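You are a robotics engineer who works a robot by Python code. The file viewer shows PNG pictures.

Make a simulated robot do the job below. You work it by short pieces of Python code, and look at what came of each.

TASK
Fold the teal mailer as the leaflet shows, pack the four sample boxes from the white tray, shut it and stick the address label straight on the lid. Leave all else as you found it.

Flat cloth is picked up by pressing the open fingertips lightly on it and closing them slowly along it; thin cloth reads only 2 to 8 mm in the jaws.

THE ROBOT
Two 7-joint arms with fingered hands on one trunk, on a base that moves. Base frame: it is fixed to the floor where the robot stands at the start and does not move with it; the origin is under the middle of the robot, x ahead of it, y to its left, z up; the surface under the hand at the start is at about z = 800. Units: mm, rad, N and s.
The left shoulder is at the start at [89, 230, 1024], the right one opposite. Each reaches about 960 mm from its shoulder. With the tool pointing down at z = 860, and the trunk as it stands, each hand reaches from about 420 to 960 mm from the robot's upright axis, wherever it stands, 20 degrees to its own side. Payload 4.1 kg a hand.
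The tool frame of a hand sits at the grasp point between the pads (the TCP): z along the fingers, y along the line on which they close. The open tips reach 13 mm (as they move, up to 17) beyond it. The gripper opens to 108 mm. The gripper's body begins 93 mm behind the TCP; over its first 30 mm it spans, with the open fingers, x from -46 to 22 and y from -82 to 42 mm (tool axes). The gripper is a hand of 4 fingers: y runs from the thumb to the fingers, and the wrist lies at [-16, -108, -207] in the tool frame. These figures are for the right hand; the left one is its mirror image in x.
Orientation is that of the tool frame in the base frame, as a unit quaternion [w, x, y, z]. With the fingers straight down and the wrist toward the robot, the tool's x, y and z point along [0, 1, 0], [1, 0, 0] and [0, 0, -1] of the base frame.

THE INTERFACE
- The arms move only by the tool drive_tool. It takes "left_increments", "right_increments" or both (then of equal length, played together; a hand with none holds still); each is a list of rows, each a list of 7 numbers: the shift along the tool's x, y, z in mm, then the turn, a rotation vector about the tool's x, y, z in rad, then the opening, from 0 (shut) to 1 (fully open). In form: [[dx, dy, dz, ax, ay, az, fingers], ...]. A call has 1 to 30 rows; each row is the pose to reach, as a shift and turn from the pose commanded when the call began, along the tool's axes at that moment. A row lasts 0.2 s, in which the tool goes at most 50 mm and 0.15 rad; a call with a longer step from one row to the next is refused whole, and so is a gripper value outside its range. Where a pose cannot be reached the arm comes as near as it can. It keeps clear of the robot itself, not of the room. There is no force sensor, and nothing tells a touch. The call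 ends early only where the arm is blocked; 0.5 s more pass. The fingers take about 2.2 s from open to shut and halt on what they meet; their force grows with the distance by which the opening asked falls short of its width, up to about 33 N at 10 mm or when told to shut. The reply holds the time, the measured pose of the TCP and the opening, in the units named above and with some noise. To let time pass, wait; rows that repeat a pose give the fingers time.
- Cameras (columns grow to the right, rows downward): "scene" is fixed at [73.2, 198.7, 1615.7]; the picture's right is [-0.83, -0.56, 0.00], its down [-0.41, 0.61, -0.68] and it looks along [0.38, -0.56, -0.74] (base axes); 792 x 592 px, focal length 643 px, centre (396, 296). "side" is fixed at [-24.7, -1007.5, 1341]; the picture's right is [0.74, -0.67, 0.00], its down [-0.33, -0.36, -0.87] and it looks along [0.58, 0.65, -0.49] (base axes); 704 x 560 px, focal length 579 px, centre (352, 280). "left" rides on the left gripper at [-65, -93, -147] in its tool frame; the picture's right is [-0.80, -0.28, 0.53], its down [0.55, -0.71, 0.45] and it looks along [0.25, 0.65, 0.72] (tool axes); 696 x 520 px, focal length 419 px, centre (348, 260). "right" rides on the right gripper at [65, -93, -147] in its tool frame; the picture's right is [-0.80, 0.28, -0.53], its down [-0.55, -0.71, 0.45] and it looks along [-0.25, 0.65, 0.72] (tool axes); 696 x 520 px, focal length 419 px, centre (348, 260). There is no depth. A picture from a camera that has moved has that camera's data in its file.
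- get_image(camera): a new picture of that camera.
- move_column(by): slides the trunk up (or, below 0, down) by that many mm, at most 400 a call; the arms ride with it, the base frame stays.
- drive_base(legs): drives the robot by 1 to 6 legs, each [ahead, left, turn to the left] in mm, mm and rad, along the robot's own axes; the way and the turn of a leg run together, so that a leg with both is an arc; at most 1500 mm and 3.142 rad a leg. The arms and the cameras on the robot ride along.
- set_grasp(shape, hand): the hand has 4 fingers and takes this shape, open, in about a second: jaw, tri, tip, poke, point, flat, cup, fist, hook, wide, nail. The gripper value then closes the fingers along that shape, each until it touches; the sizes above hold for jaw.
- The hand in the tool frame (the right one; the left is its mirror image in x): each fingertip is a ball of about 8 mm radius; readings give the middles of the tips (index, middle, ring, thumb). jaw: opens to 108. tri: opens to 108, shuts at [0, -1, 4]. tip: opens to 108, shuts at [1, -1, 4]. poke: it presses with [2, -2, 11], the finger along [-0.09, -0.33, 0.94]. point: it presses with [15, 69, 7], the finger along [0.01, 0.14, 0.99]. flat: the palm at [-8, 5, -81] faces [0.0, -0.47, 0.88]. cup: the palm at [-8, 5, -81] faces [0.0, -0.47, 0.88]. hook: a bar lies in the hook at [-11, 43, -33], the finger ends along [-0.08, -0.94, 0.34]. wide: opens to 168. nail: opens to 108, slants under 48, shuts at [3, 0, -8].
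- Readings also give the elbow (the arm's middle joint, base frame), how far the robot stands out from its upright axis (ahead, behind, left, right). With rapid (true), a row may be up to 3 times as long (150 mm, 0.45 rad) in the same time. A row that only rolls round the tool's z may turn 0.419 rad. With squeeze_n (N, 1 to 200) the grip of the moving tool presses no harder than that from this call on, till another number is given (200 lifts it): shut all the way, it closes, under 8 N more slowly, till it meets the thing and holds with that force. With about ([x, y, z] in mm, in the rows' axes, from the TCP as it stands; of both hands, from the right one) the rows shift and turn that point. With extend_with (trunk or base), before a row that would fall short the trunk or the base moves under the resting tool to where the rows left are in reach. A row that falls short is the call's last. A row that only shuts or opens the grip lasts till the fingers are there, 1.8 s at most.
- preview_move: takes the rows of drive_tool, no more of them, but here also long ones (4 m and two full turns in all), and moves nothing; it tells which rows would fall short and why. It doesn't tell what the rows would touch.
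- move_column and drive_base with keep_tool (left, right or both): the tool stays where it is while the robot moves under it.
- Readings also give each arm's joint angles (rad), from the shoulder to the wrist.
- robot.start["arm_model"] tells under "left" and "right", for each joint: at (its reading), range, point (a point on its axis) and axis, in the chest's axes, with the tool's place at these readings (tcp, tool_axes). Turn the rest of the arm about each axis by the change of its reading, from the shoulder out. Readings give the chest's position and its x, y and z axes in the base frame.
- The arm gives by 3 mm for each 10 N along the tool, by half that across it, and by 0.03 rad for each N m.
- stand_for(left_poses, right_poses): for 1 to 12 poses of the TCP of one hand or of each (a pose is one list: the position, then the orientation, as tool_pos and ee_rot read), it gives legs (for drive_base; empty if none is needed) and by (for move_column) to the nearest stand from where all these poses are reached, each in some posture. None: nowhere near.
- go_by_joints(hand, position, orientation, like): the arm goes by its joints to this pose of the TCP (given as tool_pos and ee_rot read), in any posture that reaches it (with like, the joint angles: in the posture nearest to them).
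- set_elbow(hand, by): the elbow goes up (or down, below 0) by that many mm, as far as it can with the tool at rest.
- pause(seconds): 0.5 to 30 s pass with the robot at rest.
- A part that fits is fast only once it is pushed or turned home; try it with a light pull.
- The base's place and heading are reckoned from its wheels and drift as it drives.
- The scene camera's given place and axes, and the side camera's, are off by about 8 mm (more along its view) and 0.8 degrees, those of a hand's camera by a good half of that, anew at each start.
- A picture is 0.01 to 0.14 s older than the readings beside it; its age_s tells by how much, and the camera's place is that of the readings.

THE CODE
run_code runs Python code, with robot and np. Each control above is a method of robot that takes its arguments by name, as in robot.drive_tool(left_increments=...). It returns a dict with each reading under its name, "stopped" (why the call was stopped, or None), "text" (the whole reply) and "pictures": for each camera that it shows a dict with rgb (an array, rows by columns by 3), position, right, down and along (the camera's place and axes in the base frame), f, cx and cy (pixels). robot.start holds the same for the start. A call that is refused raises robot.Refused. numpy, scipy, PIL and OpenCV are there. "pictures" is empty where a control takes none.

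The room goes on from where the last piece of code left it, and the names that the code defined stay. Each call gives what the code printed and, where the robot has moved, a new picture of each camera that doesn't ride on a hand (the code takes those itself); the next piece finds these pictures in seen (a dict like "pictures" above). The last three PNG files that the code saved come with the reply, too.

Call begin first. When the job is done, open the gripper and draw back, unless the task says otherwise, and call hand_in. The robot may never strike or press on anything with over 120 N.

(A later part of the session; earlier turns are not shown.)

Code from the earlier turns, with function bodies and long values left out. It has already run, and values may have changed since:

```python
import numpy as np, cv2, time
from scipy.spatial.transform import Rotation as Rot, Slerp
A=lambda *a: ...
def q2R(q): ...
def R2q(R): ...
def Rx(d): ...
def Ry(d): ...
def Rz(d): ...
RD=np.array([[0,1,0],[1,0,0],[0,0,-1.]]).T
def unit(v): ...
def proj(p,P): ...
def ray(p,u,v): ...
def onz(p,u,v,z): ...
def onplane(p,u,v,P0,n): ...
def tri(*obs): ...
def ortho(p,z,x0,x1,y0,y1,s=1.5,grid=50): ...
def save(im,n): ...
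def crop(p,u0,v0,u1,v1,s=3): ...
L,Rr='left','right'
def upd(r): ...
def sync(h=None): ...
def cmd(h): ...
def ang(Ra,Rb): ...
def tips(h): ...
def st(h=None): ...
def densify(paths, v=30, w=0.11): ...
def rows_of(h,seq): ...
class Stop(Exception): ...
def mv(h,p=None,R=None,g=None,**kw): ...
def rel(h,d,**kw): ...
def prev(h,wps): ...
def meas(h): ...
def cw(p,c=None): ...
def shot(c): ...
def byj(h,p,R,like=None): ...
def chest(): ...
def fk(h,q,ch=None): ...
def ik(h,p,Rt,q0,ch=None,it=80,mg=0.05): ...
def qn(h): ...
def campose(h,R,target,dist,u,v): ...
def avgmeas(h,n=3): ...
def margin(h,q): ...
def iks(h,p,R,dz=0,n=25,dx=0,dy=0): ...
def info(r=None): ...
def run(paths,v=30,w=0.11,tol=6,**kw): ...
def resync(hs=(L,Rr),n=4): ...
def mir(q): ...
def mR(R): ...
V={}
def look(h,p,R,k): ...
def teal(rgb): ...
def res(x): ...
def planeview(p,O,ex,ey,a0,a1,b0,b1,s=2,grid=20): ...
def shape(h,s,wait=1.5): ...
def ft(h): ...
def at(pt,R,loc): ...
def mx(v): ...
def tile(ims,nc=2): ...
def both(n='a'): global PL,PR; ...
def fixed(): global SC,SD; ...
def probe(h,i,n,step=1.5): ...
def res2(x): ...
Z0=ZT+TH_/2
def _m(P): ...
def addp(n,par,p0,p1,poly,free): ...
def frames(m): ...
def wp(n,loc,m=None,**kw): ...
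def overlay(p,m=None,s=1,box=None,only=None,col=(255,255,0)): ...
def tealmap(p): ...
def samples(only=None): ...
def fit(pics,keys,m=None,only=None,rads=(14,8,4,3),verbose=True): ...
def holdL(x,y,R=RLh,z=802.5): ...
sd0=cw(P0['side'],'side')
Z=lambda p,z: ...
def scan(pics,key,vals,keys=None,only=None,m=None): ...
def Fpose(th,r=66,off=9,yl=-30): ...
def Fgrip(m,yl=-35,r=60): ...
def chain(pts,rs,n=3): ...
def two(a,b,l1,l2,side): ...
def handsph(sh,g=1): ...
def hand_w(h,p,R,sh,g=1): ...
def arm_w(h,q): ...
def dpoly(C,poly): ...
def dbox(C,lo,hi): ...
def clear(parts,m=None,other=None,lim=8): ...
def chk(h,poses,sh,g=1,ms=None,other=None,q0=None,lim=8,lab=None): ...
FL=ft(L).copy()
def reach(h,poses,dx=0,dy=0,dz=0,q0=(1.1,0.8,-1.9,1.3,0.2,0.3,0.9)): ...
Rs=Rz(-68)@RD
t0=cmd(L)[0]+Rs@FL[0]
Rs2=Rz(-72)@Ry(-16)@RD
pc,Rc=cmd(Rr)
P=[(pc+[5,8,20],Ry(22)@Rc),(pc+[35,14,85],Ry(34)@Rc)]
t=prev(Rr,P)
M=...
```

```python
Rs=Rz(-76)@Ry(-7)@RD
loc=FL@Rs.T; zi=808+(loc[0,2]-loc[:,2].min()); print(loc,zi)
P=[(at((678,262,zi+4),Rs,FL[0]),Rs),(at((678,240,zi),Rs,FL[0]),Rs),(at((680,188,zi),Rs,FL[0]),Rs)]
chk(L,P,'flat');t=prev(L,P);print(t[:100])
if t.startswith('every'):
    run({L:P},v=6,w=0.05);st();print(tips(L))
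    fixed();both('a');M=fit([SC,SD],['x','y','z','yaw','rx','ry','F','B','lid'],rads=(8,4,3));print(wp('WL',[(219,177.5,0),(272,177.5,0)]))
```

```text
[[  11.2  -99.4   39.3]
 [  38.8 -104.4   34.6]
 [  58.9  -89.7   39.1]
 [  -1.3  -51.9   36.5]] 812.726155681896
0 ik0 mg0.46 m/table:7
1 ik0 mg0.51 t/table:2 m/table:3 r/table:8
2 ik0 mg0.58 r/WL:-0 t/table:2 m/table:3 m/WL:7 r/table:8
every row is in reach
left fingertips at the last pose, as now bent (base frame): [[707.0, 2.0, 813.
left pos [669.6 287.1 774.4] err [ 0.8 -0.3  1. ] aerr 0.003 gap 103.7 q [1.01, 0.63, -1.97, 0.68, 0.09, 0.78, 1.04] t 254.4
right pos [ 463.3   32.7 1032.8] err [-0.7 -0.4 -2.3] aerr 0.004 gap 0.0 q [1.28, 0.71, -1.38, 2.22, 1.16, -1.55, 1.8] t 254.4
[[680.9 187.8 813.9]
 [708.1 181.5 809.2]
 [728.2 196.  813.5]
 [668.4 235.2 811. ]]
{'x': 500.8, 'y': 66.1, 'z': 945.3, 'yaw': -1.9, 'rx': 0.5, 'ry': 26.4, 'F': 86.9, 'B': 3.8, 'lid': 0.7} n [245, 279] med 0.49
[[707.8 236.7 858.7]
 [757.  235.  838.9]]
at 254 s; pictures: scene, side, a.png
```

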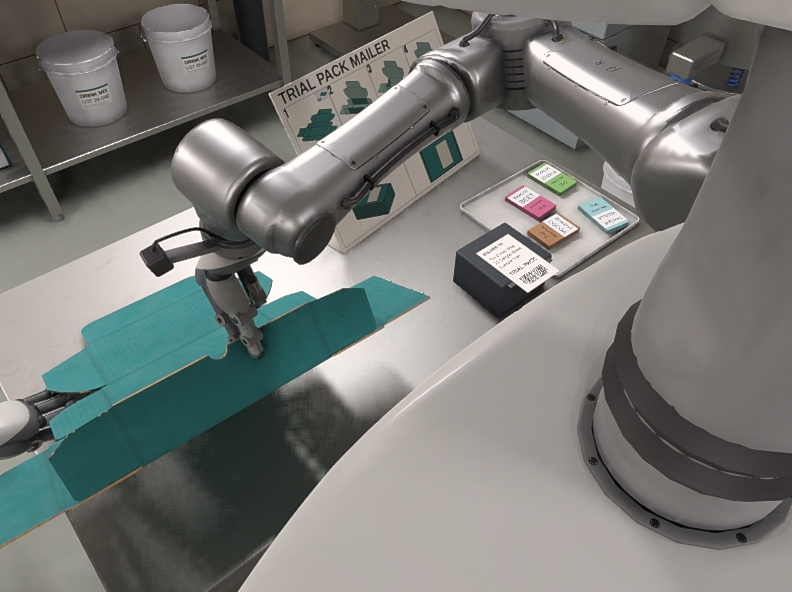

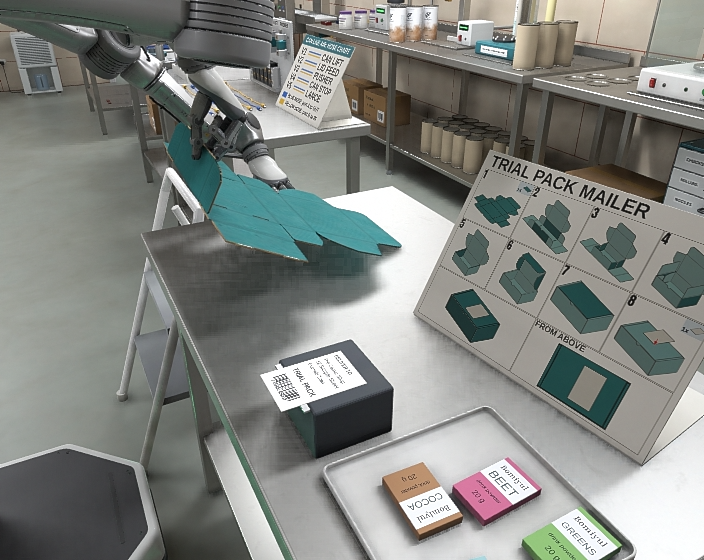

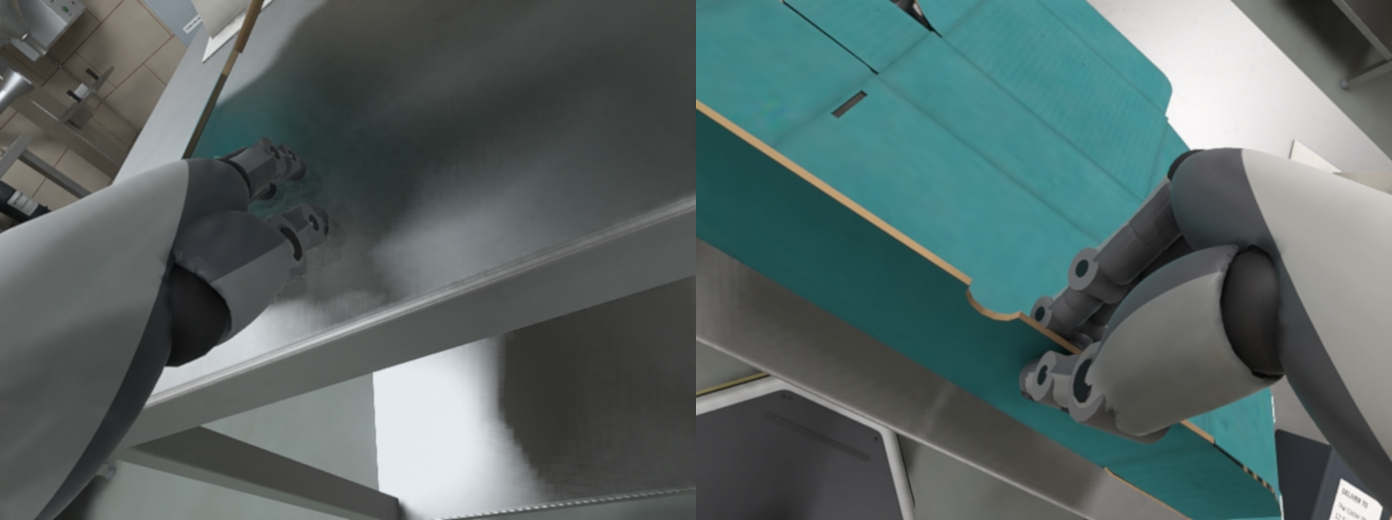

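```python
pc,Rc=cmd(Rr);print(Rot.from_matrix(Rc@RD.T).as_euler('ZYX',degrees=True))
P=[(A(425,28,950),Ry(-14)@Rc),(A(402,24,885),Ry(-24)@Rc),(A(398,24,864),Ry(-26)@Rc)]; t=prev(Rr,P); print(t[:150])
pl,Rl=cmd(L)
run({Rr:P,L:[(pl,),(pl+[12,0,0],),(pl+[14,0,0],)]},v=7,w=0.05);st()
fixed();both('a');M=fit([SC,SD],['x','y','z','yaw','rx','ry','F','B','lid','WL','SR'],dict(M,x=474,y=58,z=Z0+12,ry=-6,rx=2,F=94,B=2,lid=0),rads=(20,14,8,4,3));print(wp('WL',[(219,177.5,0),(272,177.5,0)]),tips(L))
```

```text
[-2.4 26.  -0.7]
every row is in reach
right fingertips at the last pose, as now bent (base frame): [[395.0, -75.0, 859.0], [390.0, -92.0, 859.0], [378.0, -109.0, 934.
left pos [683.9 288.5 773.3] err [ 1.1  1.1 -0.1] aerr 0.003 gap 0.0 q [1.0, 0.55, -2.0, 0.5, 0.13, 0.89, 1.05] t 260.6
right pos [397.4  23.8 862.5] err [-0.6 -0.2 -1.5] aerr 0.004 gap 0.0 q [0.94, 0.57, -1.88, 2.22, 0.11, -1.66, 2.13] t 260.6
{'x': 469.7, 'y': 44.9, 'z': 799.4, 'yaw': -11.2, 'rx': 0.8, 'ry': -0.3, 'F': 94.6, 'B': 2.5, 'lid': -0.3, 'WL': 3.1, 'SR': 2.7} n [230, 288] med 0.49
[[718.5 176.4 812.6]
 [770.5 166.1 814.9]] [[697.3 188.7 811.9]
 [722.8 185.1 806.4]
 [742.3 200.9 807.7]
 [682.7 236.7 809.9]]
at 261 s; pictures: scene, side, a.png
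```

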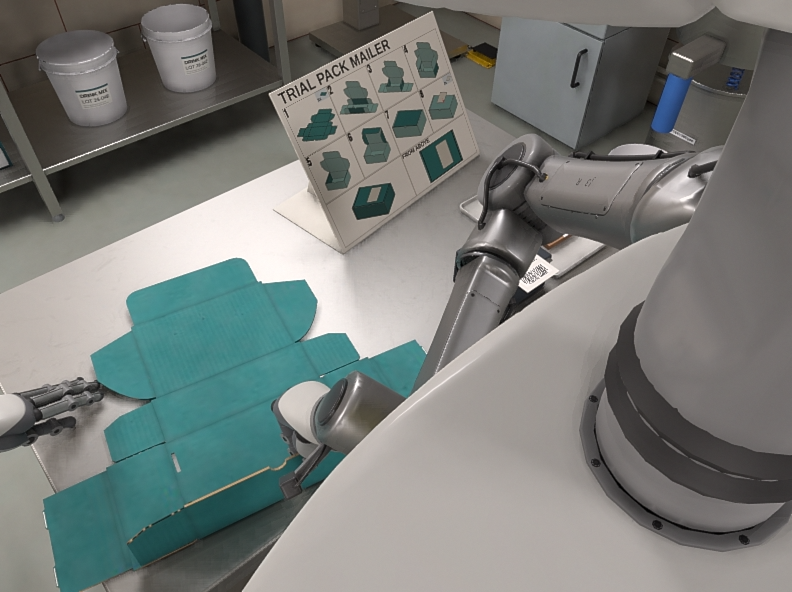

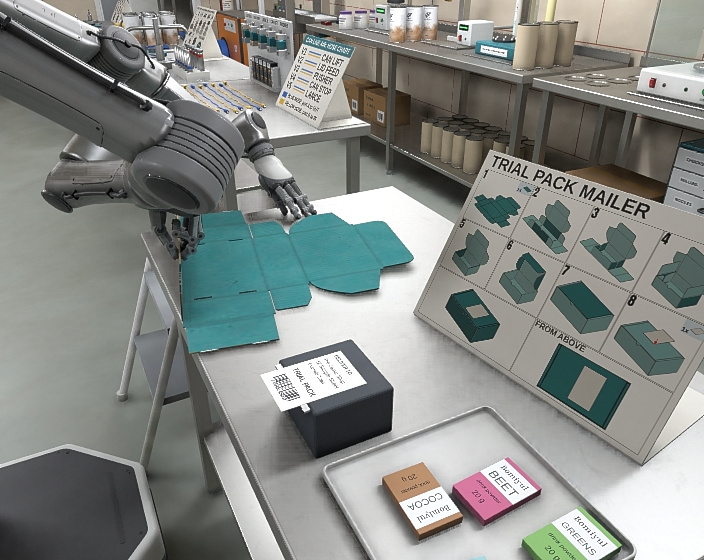

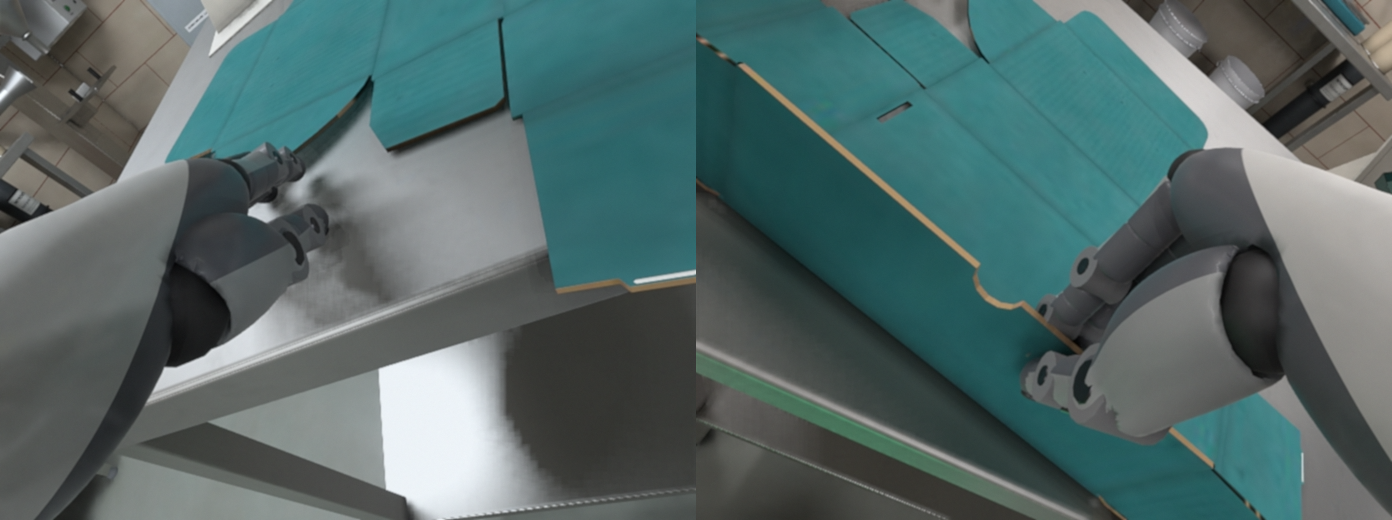

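```python
mv(Rr,g=0.3,squeeze_n=200); rel(Rr,(0,0,60))
fixed();both('a');M=fit([SC,SD],['x','y','yaw','F','B','lid','WL'],dict(M,z=Z0,rx=0,ry=0,SR=0),rads=(14,8,4,3));print(wp('WL',[(219,177.5,0),(272,177.5,0)]),tips(L))
m=fit([PL,PR],['x','y','yaw'],rads=(8,4,3))
```

```text
{'x': 471.0, 'y': 45.1, 'yaw': -11.8, 'F': 92.8, 'B': 0.1, 'lid': 0.0, 'WL': 1.9} n [227, 307] med 0.50
[[721.6 174.2 802.7]
 [773.4 163.4 802.8]] [[697.4 188.8 811.9]
 [722.9 184.  808.6]
 [742.4 201.  807.7]
 [682.2 237.4 809.5]]
{'x': 471.3, 'y': 45.3, 'yaw': -11.8} n [66, 148] med 0.52
at 263 s; pictures: scene, side, a.png
```

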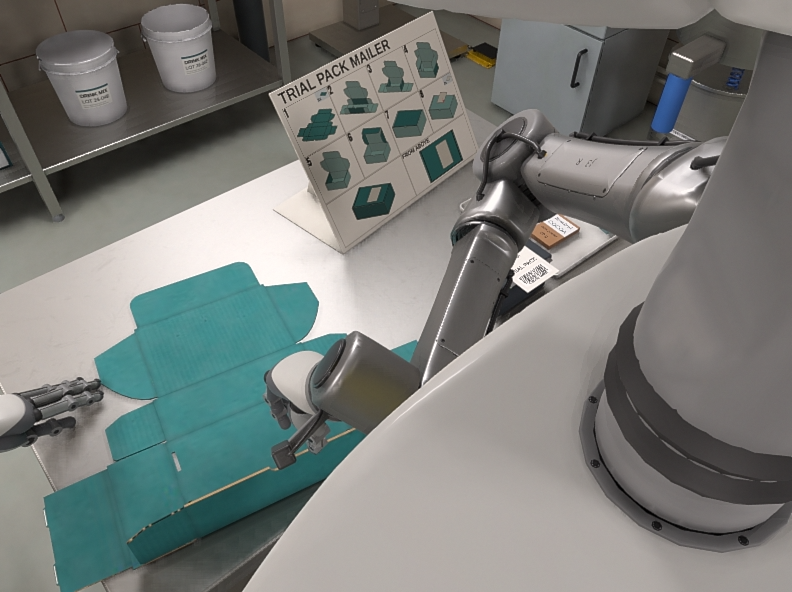

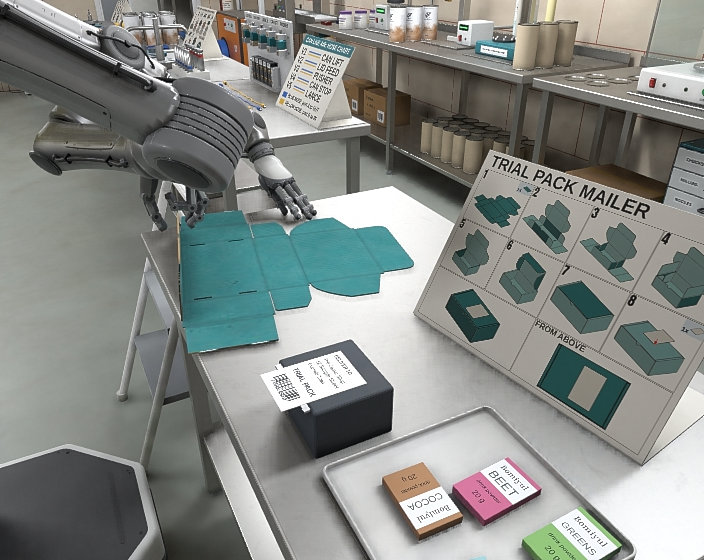

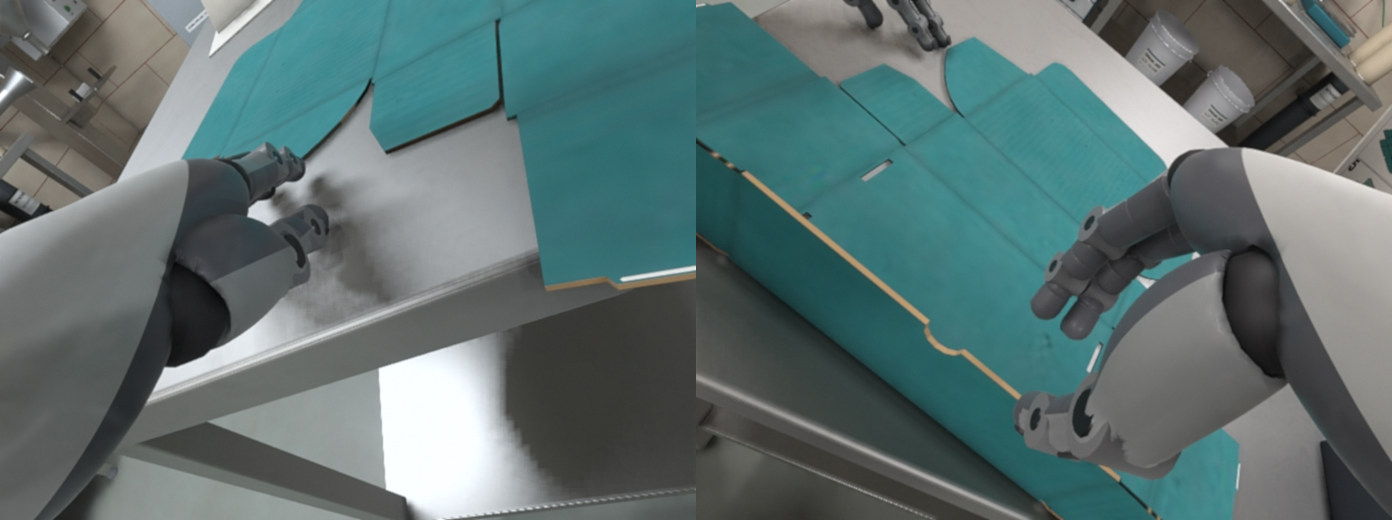

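```python
M.update(WL=0,B=0,lid=0)
run({L:[(cmd(L)[0]+[-10,30,30],),(A(560,330,960),Rz(-85)@RD)],Rr:[(cmd(Rr)[0]+[0,0,30],),(A(560,-150,960),Rz(30)@RD)]})
shape(L,'point',0);shape(Rr,'point',1.5);PT=ft(L)[0].copy();PTR=ft(Rr)[0].copy();print(PT,PTR)
pin=A(-48,42,0);c=wp('base',pin)
def rotm(m,a,c):
    d=Rz(a)@(A(m['x'],m['y'],0)-Z(c,0));return dict(m,x=c[0]+d[0],y=c[1]+d[1],yaw=m['yaw']+a)
mf=rotm(M,30,c);print(mf['x'],mf['y'],wp('WL',[(219,177.5,0),(272,177.5,0)],mf))
RL_=Rz(-100)@Ry(5)@RD
PLp=[(at(Z(c,900),RL_,PT),RL_),(at(Z(c,805),RL_,PT),RL_)]
chk(L,PLp,'point'); oL=hand_w(L,*PLp[1],'point')
RR_=Rz(35)@RD
ms=[rotm(M,a,c) for a in np.arange(0,31,5)]
PRp=[(at(Z(wp('WR',(245,-192,0)),850),RR_,PTR),RR_),(at(Z(wp('WR',(245,-192,0)),806.3),RR_,PTR),RR_)]+[(at(Z(wp('WR',(245,-183.5,0),m),806.3),RR_,PTR),RR_) for m in ms]
chk(Rr,PRp,'point',ms=[M,M]+ms,other=oL);print(prev(L,PLp)[:80],prev(Rr,PRp)[:80])
```

```text
[-15.2  68.1   0. ] [15.1 68.   0.6]
491.30041566584146 71.13019385684696 [[643.7 308.3 800. ]
 [694.  324.9 800. ]]
0 ik0 mg0.28 
1 ik0 mg0.34 i/base:-4 i/table:-1
0 ik0 mg0.69 
1 ik0 mg0.75 i/table:1 i/WR:8
2 ik0 mg0.75 i/WR:0 i/table:1
3 ik0 mg0.71 i/WR:1 i/table:1
4 ik0 mg0.66 i/WR:1 i/table:1
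5 ik0 mg0.62 i/WR:1 i/table:1
6 ik0 mg0.57 i/WR:1 i/table:1
7 ik0 mg0.53 i/WR:1 i/table:1
8 ik0 mg0.48 i/WR:1 i/table:1
every row is in reach
left fingertips at the last pose, as now bent (base frame) every row is in reach
right fingertips at the last pose, as now bent (base frame
at 270 s; pictures: scene, side
```

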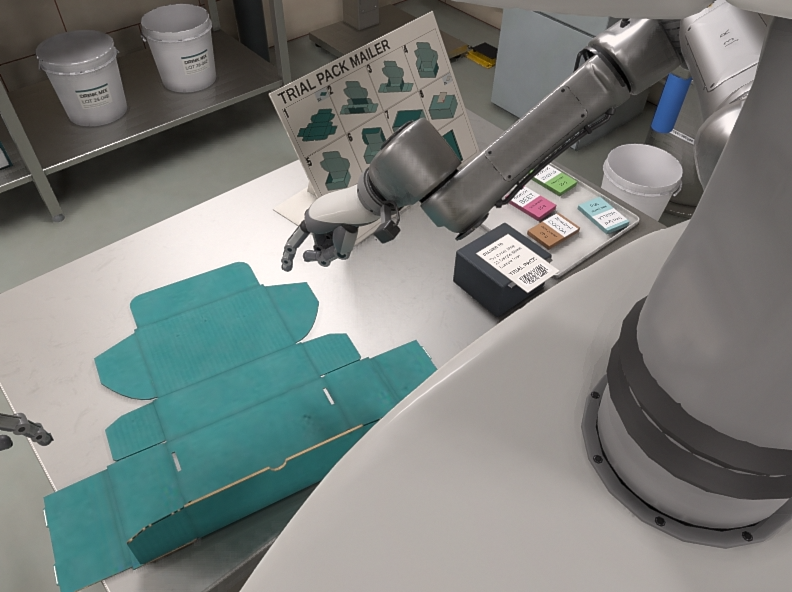

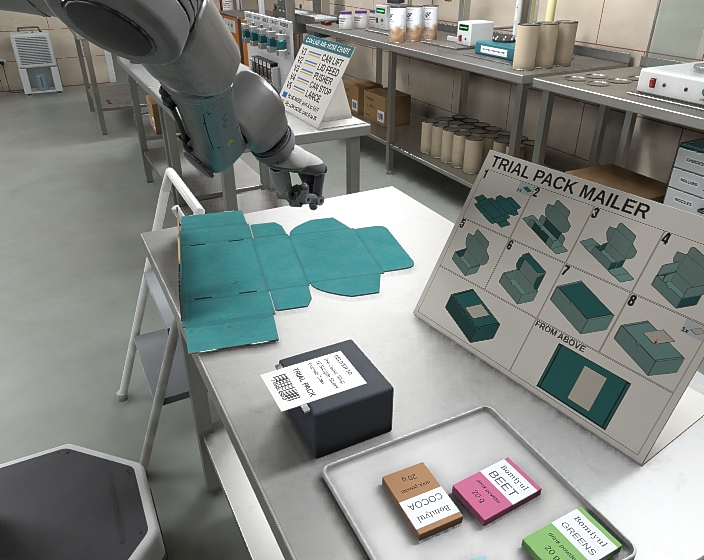

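```python
run({L:PLp[:1],Rr:PRp[:1]});run({L:[(PLp[1][0]+[0,0,15],)],Rr:[(PRp[1][0]+[0,0,12],)]});run({L:PLp[1:],Rr:PRp[1:2]},v=6);st()
run({Rr:PRp[2:]},v=7,tol=8);st()
run({L:[(cmd(L)[0]+[0,0,5],),(cmd(L)[0]+[0,0,110],)],Rr:[(cmd(Rr)[0]+[3,-8,0],),(cmd(Rr)[0]+[3,-8,130],)]})
fixed();both('a');M=fit([SC,SD],['x','y','yaw','F'],mf,rads=(20,14,8,4,3));print(wp('WL',[(219,177.5,0),(272,177.5,0)]))
```

```text
left pos [462.1 160.1 815.4] err [ 2.8 -0.1  4.5] aerr 0.010 gap 103.8 q [1.3, 0.73, -2.21, 1.6, -0.4, 0.23, 1.35] t 275.0
right pos [ 625.2 -245.1  805.4] err [ 0.5 -0.9 -1.5] aerr 0.003 gap 0.0 q [0.96, 1.02, -1.78, 1.47, 0.37, -0.12, 1.11] t 275.0
left pos [460.2 160.5 814.1] err [0.9 0.3 3.2] aerr 0.016 gap 0.0 q [1.3, 0.74, -2.21, 1.6, -0.4, 0.23, 1.35] t 282.4
right pos [735.7 -78.4 804.9] err [ 1.3 -0.6 -2. ] aerr 0.008 gap 0.1 q [1.21, 0.56, -2.02, 1.1, 0.72, -0.12, 1.13] t 282.4
{'x': 491.6, 'y': 76.5, 'yaw': 17.0, 'F': 91.0} n [235, 297] med 0.50
[[649.  310.4 800. ]
 [699.7 325.9 800. ]]
at 285 s; pictures: scene, side, a.png
```

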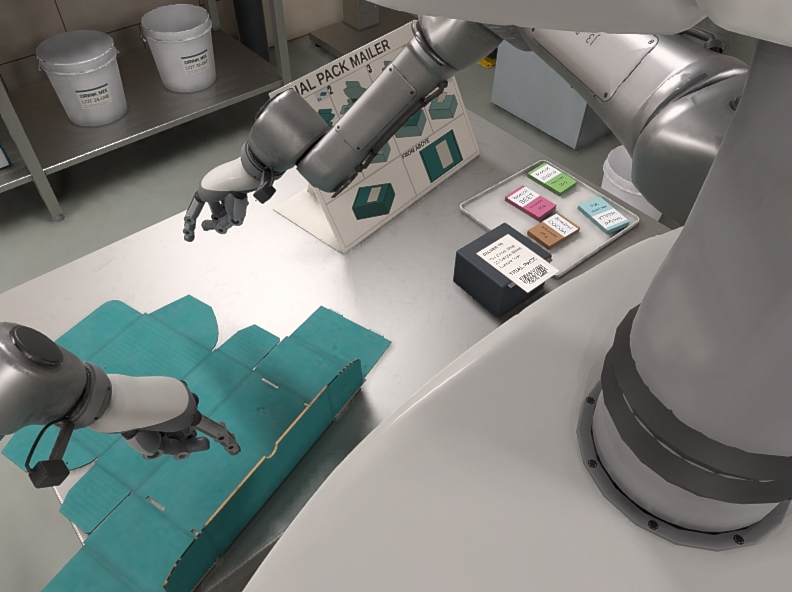

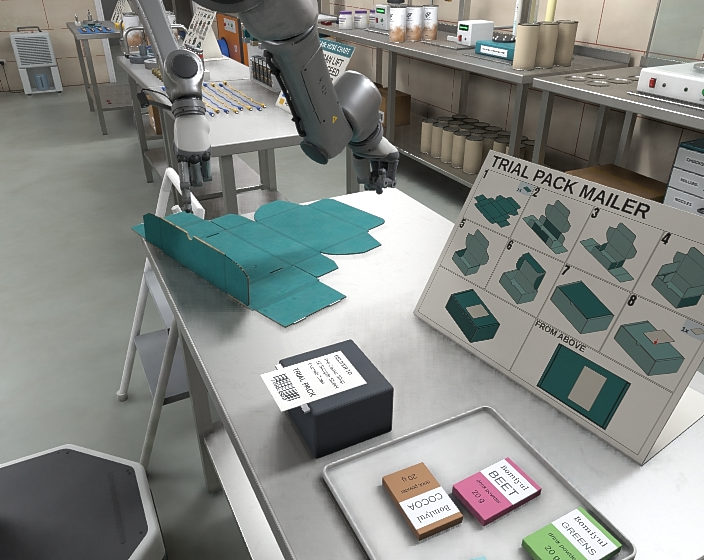

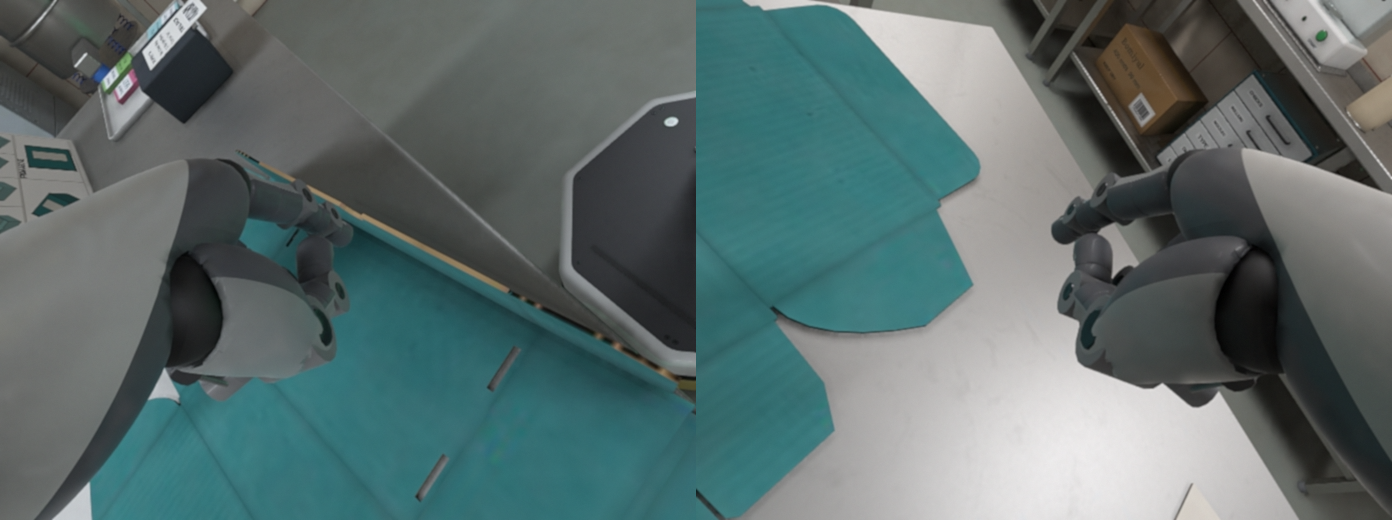

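```python
mv(L,(520,380,1000),Rz(-50)@RD); a=shot(L)
mv(L,(640,420,1000),Rz(-80)@Ry(15)@RD); b=shot(L)
save(tile([a['rgb'],b['rgb'],crop(sd0,100,150,260,480,1.55),V['l3']['rgb']]),'a'); LA,LB=a,b
```

```text
at 289 s; pictures: scene, side, a.png
```

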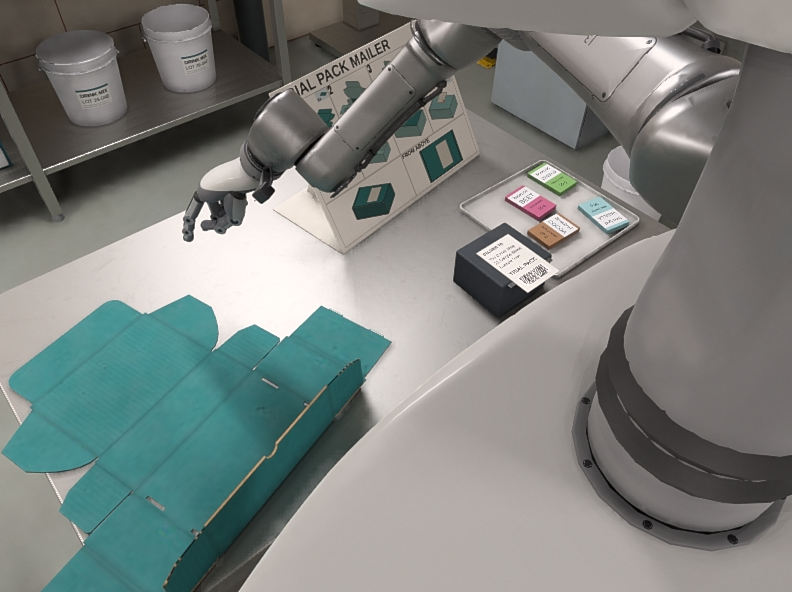

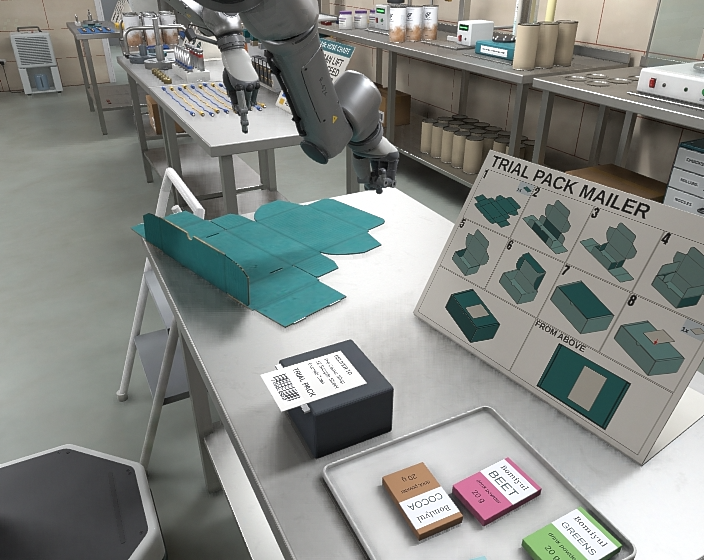

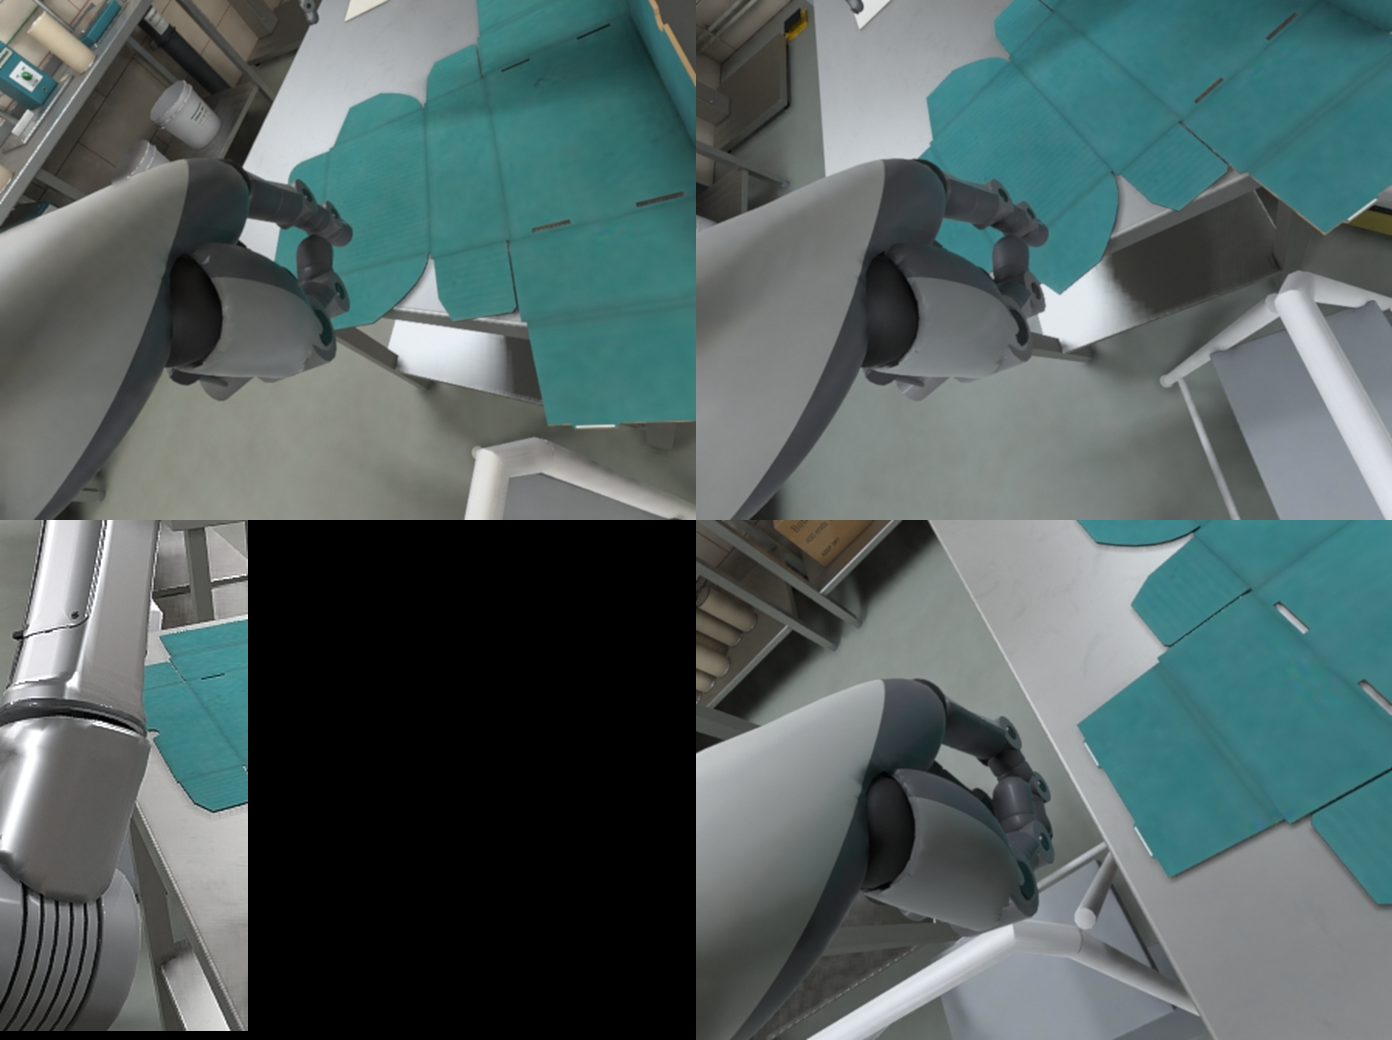

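```python
fixed()
X,er=tri((LA,490,460),(LB,597,290),(V['l3'],322,420),(SD,201,212));print(X,er)
print(onz(SD,170,172,X[2]))
print(tri((LA,540,452),(LB,622,292),(V['l3'],386,422)))
```

```text
[513.2 398.  780.1] [4.6, 3.0, 5.9, 1.5]
[512.1 747.2 780.1]
(array([490.5, 383.7, 700.1]), [10.0, 14.4, 5.4])
at 289 s; pictures: none, as the robot has not moved
```

```python
src=open('h7.py').read().replace("        if other:\n","        out.append(((dbox(C,(485,378,0),(530,765,796))-r).min(),k,'ladder'))\n        if other:\n");open('h7.py','w').write(src);exec(src)
def mom(t): return t/25.6 if t<25.6 else 1+0.21*(t-25.6)/25.6
def mB(t,m=None): return dict(m or M,B=t,lid=13.9*mom(t),WL=17.8*mom(t))
Rs=Rz(-86)@Ry(-18)@RD
IDX=A(-12.5,84,-39)   # point on the left index axis, about 22 mm behind the tip
def Bpose(t,dep=0,off=10.5):
    m=mB(t);Rl_=frames(m)['lid'][0]
    return at(wp('WL',(233,177.5,0),m)-Rl_[:,2]*off+Rs[:,1]*0+A(0,-dep,0),Rs,IDX),Rs
ts=[0,5,10,20,30,40,50,60,70,80,85]
PB=[Bpose(t,dep=np.interp(t,[0,5,12],[-12,-8,6])) for t in ts]
Rh=Rz(M['yaw']+40)@Ry(5)@RD; hp=wp('base',(10,45,0)); PH=(at(Z(hp,801.5),Rh,PTR),Rh)
oR=hand_w(Rr,*PH,'point')
chk(Rr,[PH]*3,'point',ms=[mB(0),mB(70),mB(85)],lim=20)
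pre=[(PB[0][0]+[0,45,100],Rs),(PB[0][0]+[0,45,-8],Rs),(PB[0][0]+[0,0,-8],Rs)]
chk(L,pre,'flat',lim=15)
chk(L,PB,'flat',ms=[mB(t) for t in ts],other=oR,lab=ts,lim=10);print(prev(L,pre+PB)[:100])
```

```text
0 ik0 mg0.56 i/base:-7 i/table:-4 t/F:4
1 ik0 mg0.56 i/base:-7 i/table:-4 t/F:4
2 ik0 mg0.56 i/base:-7 i/table:-4 t/F:4
0 ik41 mg0.05 
1 ik96 mg0.05 
2 ik77 mg0.05 m/table:-2 i/table:3 m/WL:8 r/table:10 r/WL:10 i/WL:11
0 ik72 mg0.05 m/table:-2 m/WL:1 i/table:3 r/WL:4 i/WL:4 r/table:10
5 ik59 mg0.05 m/table:-2 m/WL:2 i/WL:2 i/table:4 r/WL:7 r/table:8
10 ik42 mg0.05 i/WL:-1 m/WL:1 r/WL:7
20 ik4 mg0.05 i/WL:-8 m/WL:4
30 ik0 mg0.23 i/WL:-9 m/WL:2
40 ik0 mg0.26 i/WL:-9 m/WL:1
50 ik0 mg0.27 i/WL:-9 m/WL:0
60 ik0 mg0.29 i/WL:-9 m/WL:-1
70 ik0 mg0.30 i/WL:-10 m/WL:-4 m/lid:10
80 ik0 mg0.32 i/WL:-9 m/WL:-6 m/lid:10
85 ik0 mg0.34 i/WL:-9 m/WL:-8 m/lid:10
left hand would fall short: row 1, 2, 3, 4, 5, 6, 7 (row 1: the arm is stretched; short by 40.0 mm a
at 289 s; pictures: scene, side
```

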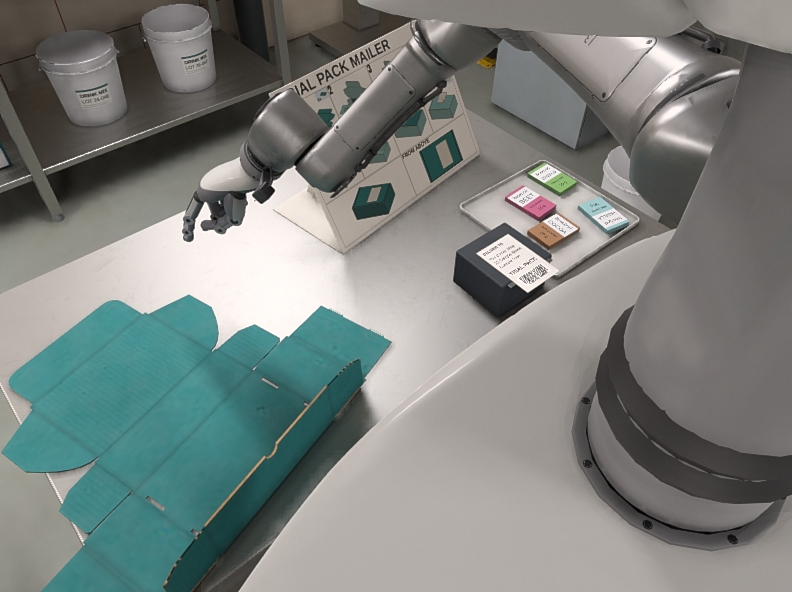

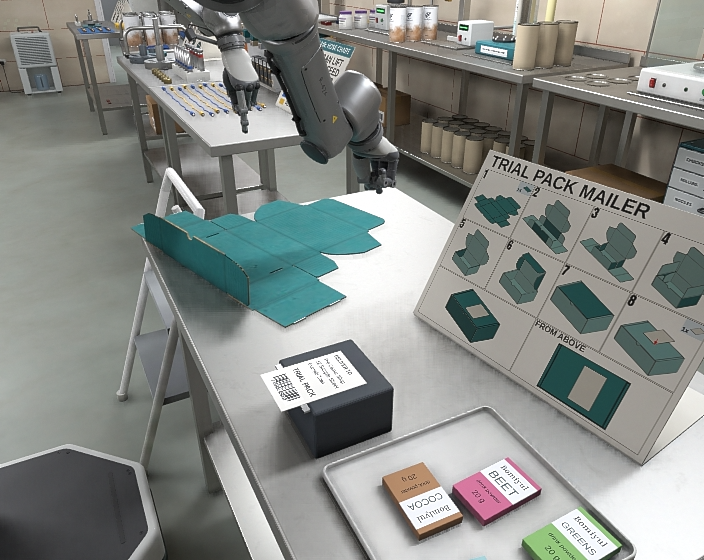

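```python
Rs=Rz(-76)@Ry(-12)@RD
def Bpose(t):
    m=mB(t);yy=np.interp(t,[0,6,20],[167,165,152]);off=np.interp(t,[0,10,30,60],[15,14,12,10])
    return at(wp('WL',(231,yy,-off),m),Rs,FL[0]),Rs
PB=[Bpose(t) for t in ts]
pre=[(PB[0][0]+[-8,35,100],Rs),(PB[0][0]+[-8,35,-6],Rs),(PB[0][0]+[0,0,-6],Rs)]
hp=wp('base',(18,45,0)); PH=(at(Z(hp,801.5),Rh,PTR),Rh)
for dz in(0,-50,-100,-150): print(dz,reach(L,pre+PB[::2],0,0,dz),reach(Rr,[PH],0,0,dz,qn(Rr)))
chk(L,pre,'flat',lim=15)
chk(L,PB,'flat',ms=[mB(t) for t in ts],other=oR,lab=ts,lim=10)
```

```text
0 ['0.49', 'X29', 'X22', 'X19', '0.05', '0.81', '1.06', '1.07', '0.92'] ['0.56']
-50 ['0.48', '0.06', '0.39', '0.47', '0.52', '0.55', '0.55', '0.55', '0.57'] ['0.53']
-100 ['0.45', '0.46', '0.47', '0.47', '0.47', '0.47', '0.46', '0.44', '0.45'] ['0.46']
-150 ['0.41', '0.44', '0.45', '0.45', '0.44', '0.42', '0.39', '0.36', '0.35'] ['0.36']
0 ik0 mg0.64 
1 ik29 mg0.05 
2 ik22 mg0.05 i/table:2 m/table:2 m/WL:5 i/WL:6 r/WL:7
0 ik19 mg0.05 m/WL:-1 i/WL:2 i/table:2 m/table:2 r/WL:3
5 ik7 mg0.05 i/WL:2 m/table:3 m/WL:3 i/table:5 r/WL:7
10 ik0 mg0.10 i/WL:1 m/WL:4
20 ik0 mg0.16 i/WL:1
30 ik0 mg0.18 i/WL:0
40 ik0 mg0.20 i/WL:-0
50 ik0 mg0.21 i/WL:-1
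60 ik0 mg0.23 i/WL:-1
70 ik0 mg0.25 i/WL:-1
80 ik0 mg0.29 i/WL:-1
85 ik0 mg0.32 i/WL:-0
at 289 s; pictures: none, as the robot has not moved
```

```python
run({L:[((620,420,1060),Rs)],Rr:[((520,-80,1060),Rh)]})
shape(L,'flat',0)
upd(robot.move_column(by=-80));sync()
mv(Rr,PH[0]+[0,0,110],Rh);mv(Rr,PH[0]+[0,0,20]);mv(Rr,PH[0],v=8,tol=12)
FL=ft(L).copy();print(FL);PB=[Bpose(t) for t in ts]
pre=[(PB[0][0]+[-8,38,100],Rs),(PB[0][0]+[-8,38,-6],Rs),(PB[0][0]+[0,3,-6],Rs)]
t=prev(L,pre+PB);print(t[:80])
assert t.startswith('every')
run({L:pre[:2]},v=20);run({L:pre[2:]},v=6);st();both('a')
run({L:[(PB[0][0]+[0,3,0],Rs)]+PB[1:5]},v=7);st()
fixed();both('b');m=fit([SC,SD,PR],['x','y','yaw','B','lid','WL'],mB(30),rads=(20,14,8,4,3))
```

```text
[[-12.7 102.9 -25.6]
 [ 11.9 115.3 -21. ]
 [ 35.3 106.  -26.4]
 [-14.5  53.3 -30.3]]
every row is in reach
left fingertips at the last pose, as now bent (base frame)
left pos [655.5 404.6 733.8] err [2.7 2.2 1.2] aerr 0.005 gap 103.5 q [0.93, 0.77, -1.87, 0.57, 0.09, 1.06, 0.95] t 304.1
right pos [474.8  59.  813.3] err [ 3.3 -0.8  5.3] aerr 0.034 gap 0.1 q [1.37, 0.68, -2.06, 2.0, 0.23, -0.58, 1.44] t 304.1
left pos [625.7 377.4 847.2] err [ 1.1  0.5 -0.2] aerr 0.008 gap 0.0 q [1.12, 1.12, -1.84, 1.22, -0.07, 0.77, 1.12] t 308.5
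right pos [475.   59.  813.1] err [ 3.6 -0.8  5.1] aerr 0.033 gap 0.1 q [1.37, 0.68, -2.06, 2.0, 0.23, -0.58, 1.44] t 308.5
{'x': 491.1, 'y': 77.7, 'yaw': 16.9, 'B': 26.8, 'lid': 7.3, 'WL': 40.0} n [188, 279, 45] med 0.52
at 309 s; pictures: scene, side, a.png, b.png
```

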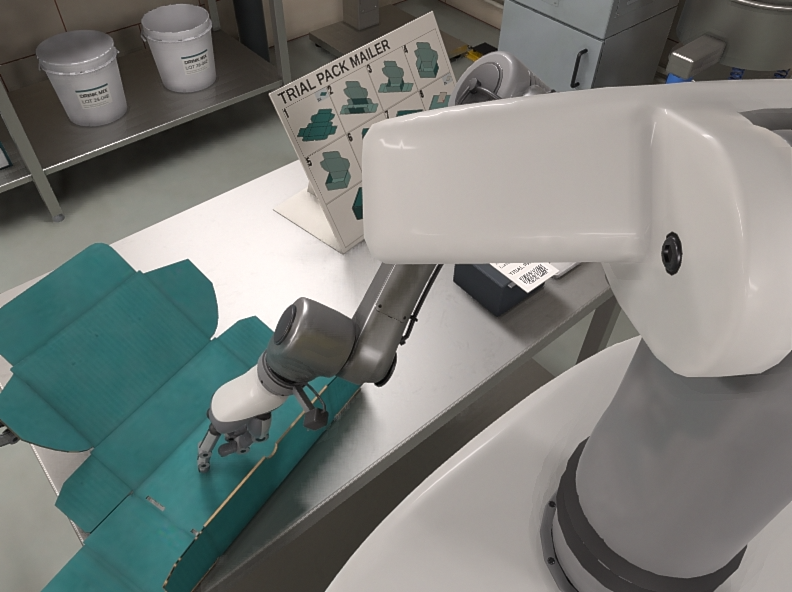

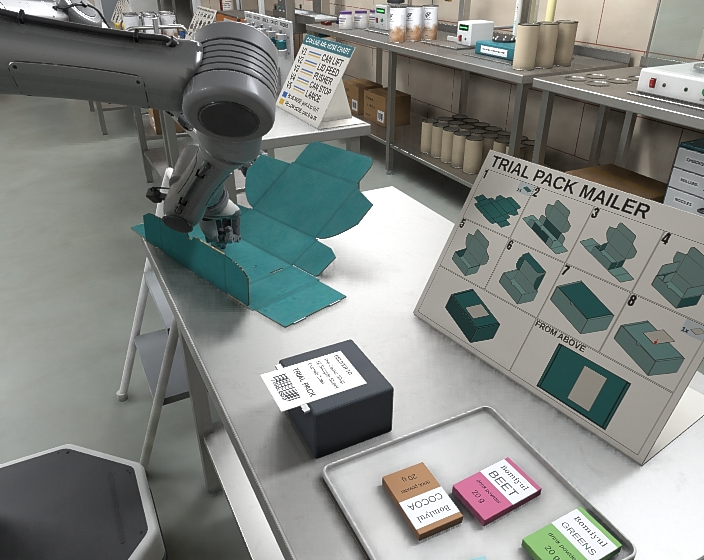

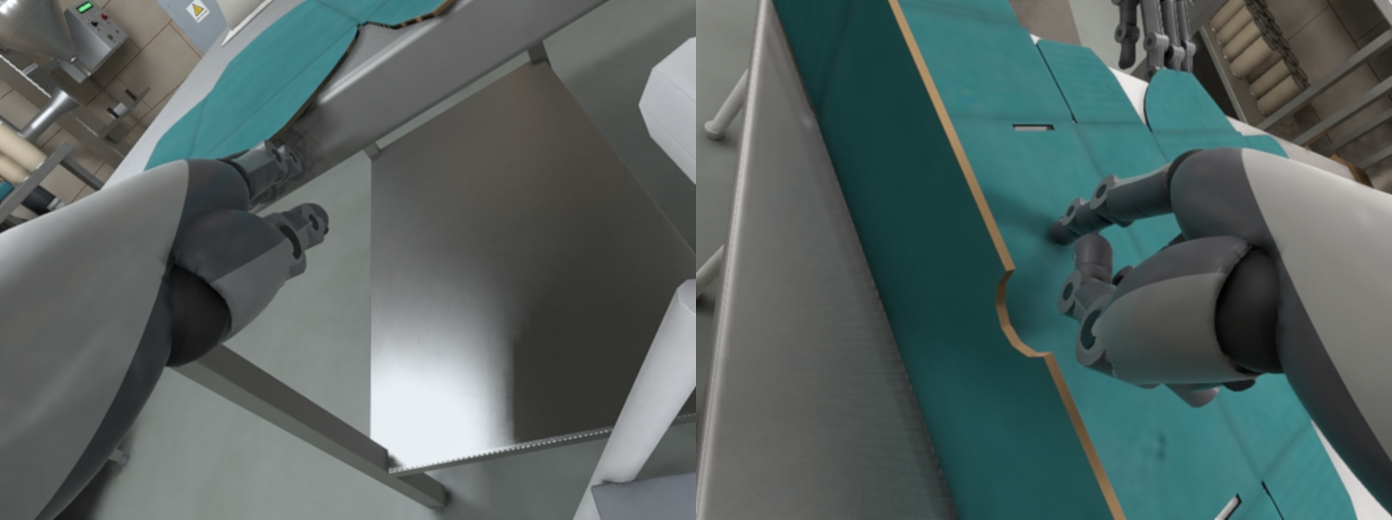

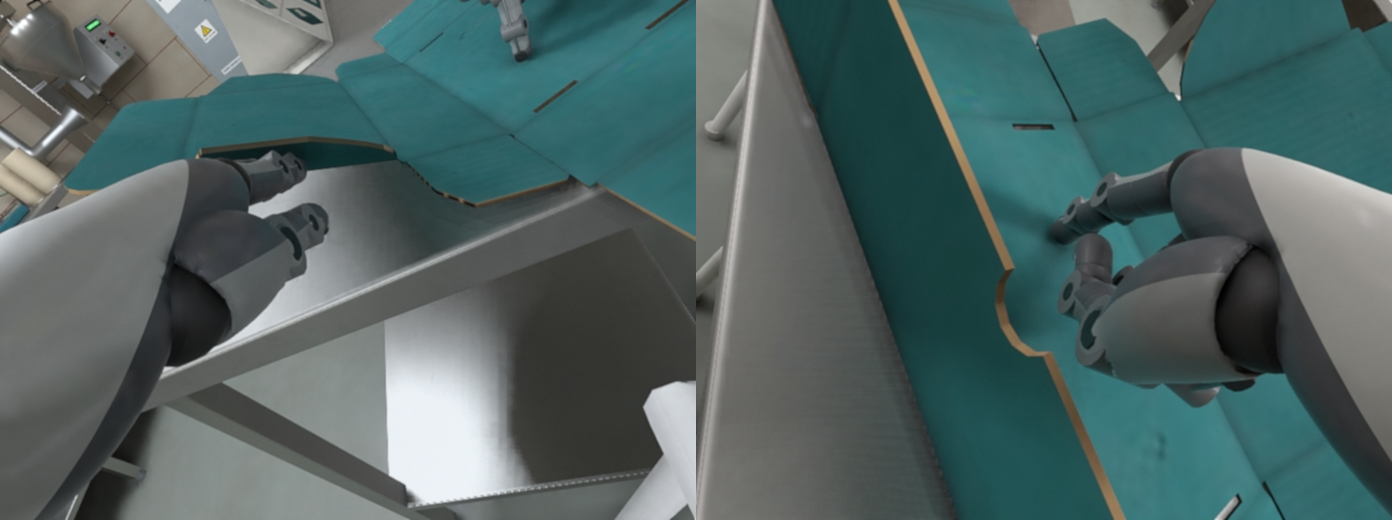

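```python
M.update(x=m['x'],y=m['y'],yaw=m['yaw'])
def mB(t,m=None,WL=30): return dict(m or M,B=t,lid=8*mom(t),WL=WL)
def Bpose(t,yy=96,xx=215,R=None):
    R=Rs if R is None else R
    return at(wp('lid',(xx,yy,-11),mB(t)),R,FL[0]),R
Rs2=Ry(12)@Rz(-80)@Ry(-12)@RD
P=[Bpose(30,125,225),Bpose(31,105,220),Bpose(38,96,215,Rs2),Bpose(47,96,215,Rs2),Bpose(55,96,215,Rs2)]
chk(L,P,'flat',ms=[mB(t) for t in (30,31,38,47,55)],other=oR,lim=10)
t=prev(L,P);print(t[:80]);assert t.startswith('every')
run({L:P},v=7);st()
fixed();both('b');m=fit([SC,SD,PR],['x','y','yaw','B','lid','WL'],mB(55),rads=(20,14,8,4,3))
```

```text
0 ik0 mg0.72 i/WL:3 i/lid:4
1 ik0 mg0.72 i/lid:-1 i/WL:-1
2 ik0 mg0.58 i/lid:-0 i/WL:-0
3 ik0 mg0.59 i/lid:0 i/WL:1
4 ik0 mg0.59 i/lid:1 i/WL:2
every row is in reach
left fingertips at the last pose, as now bent (base frame)
left pos [601.8 310.8 868.3] err [ 2.  -0.3 -1.2] aerr 0.004 gap 0.0 q [1.28, 1.04, -1.99, 1.25, -0.08, 0.87, 1.34] t 313.7
right pos [474.9  59.2 812.5] err [ 3.4 -0.6  4.5] aerr 0.034 gap 0.1 q [1.38, 0.69, -2.07, 2.01, 0.24, -0.58, 1.44] t 313.7
{'x': 483.1, 'y': 77.2, 'yaw': 7.7, 'B': 71.6, 'lid': -15.7, 'WL': -58.4} n [134, 153, 17] med 0.52
at 314 s; pictures: scene, side, b.png
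```

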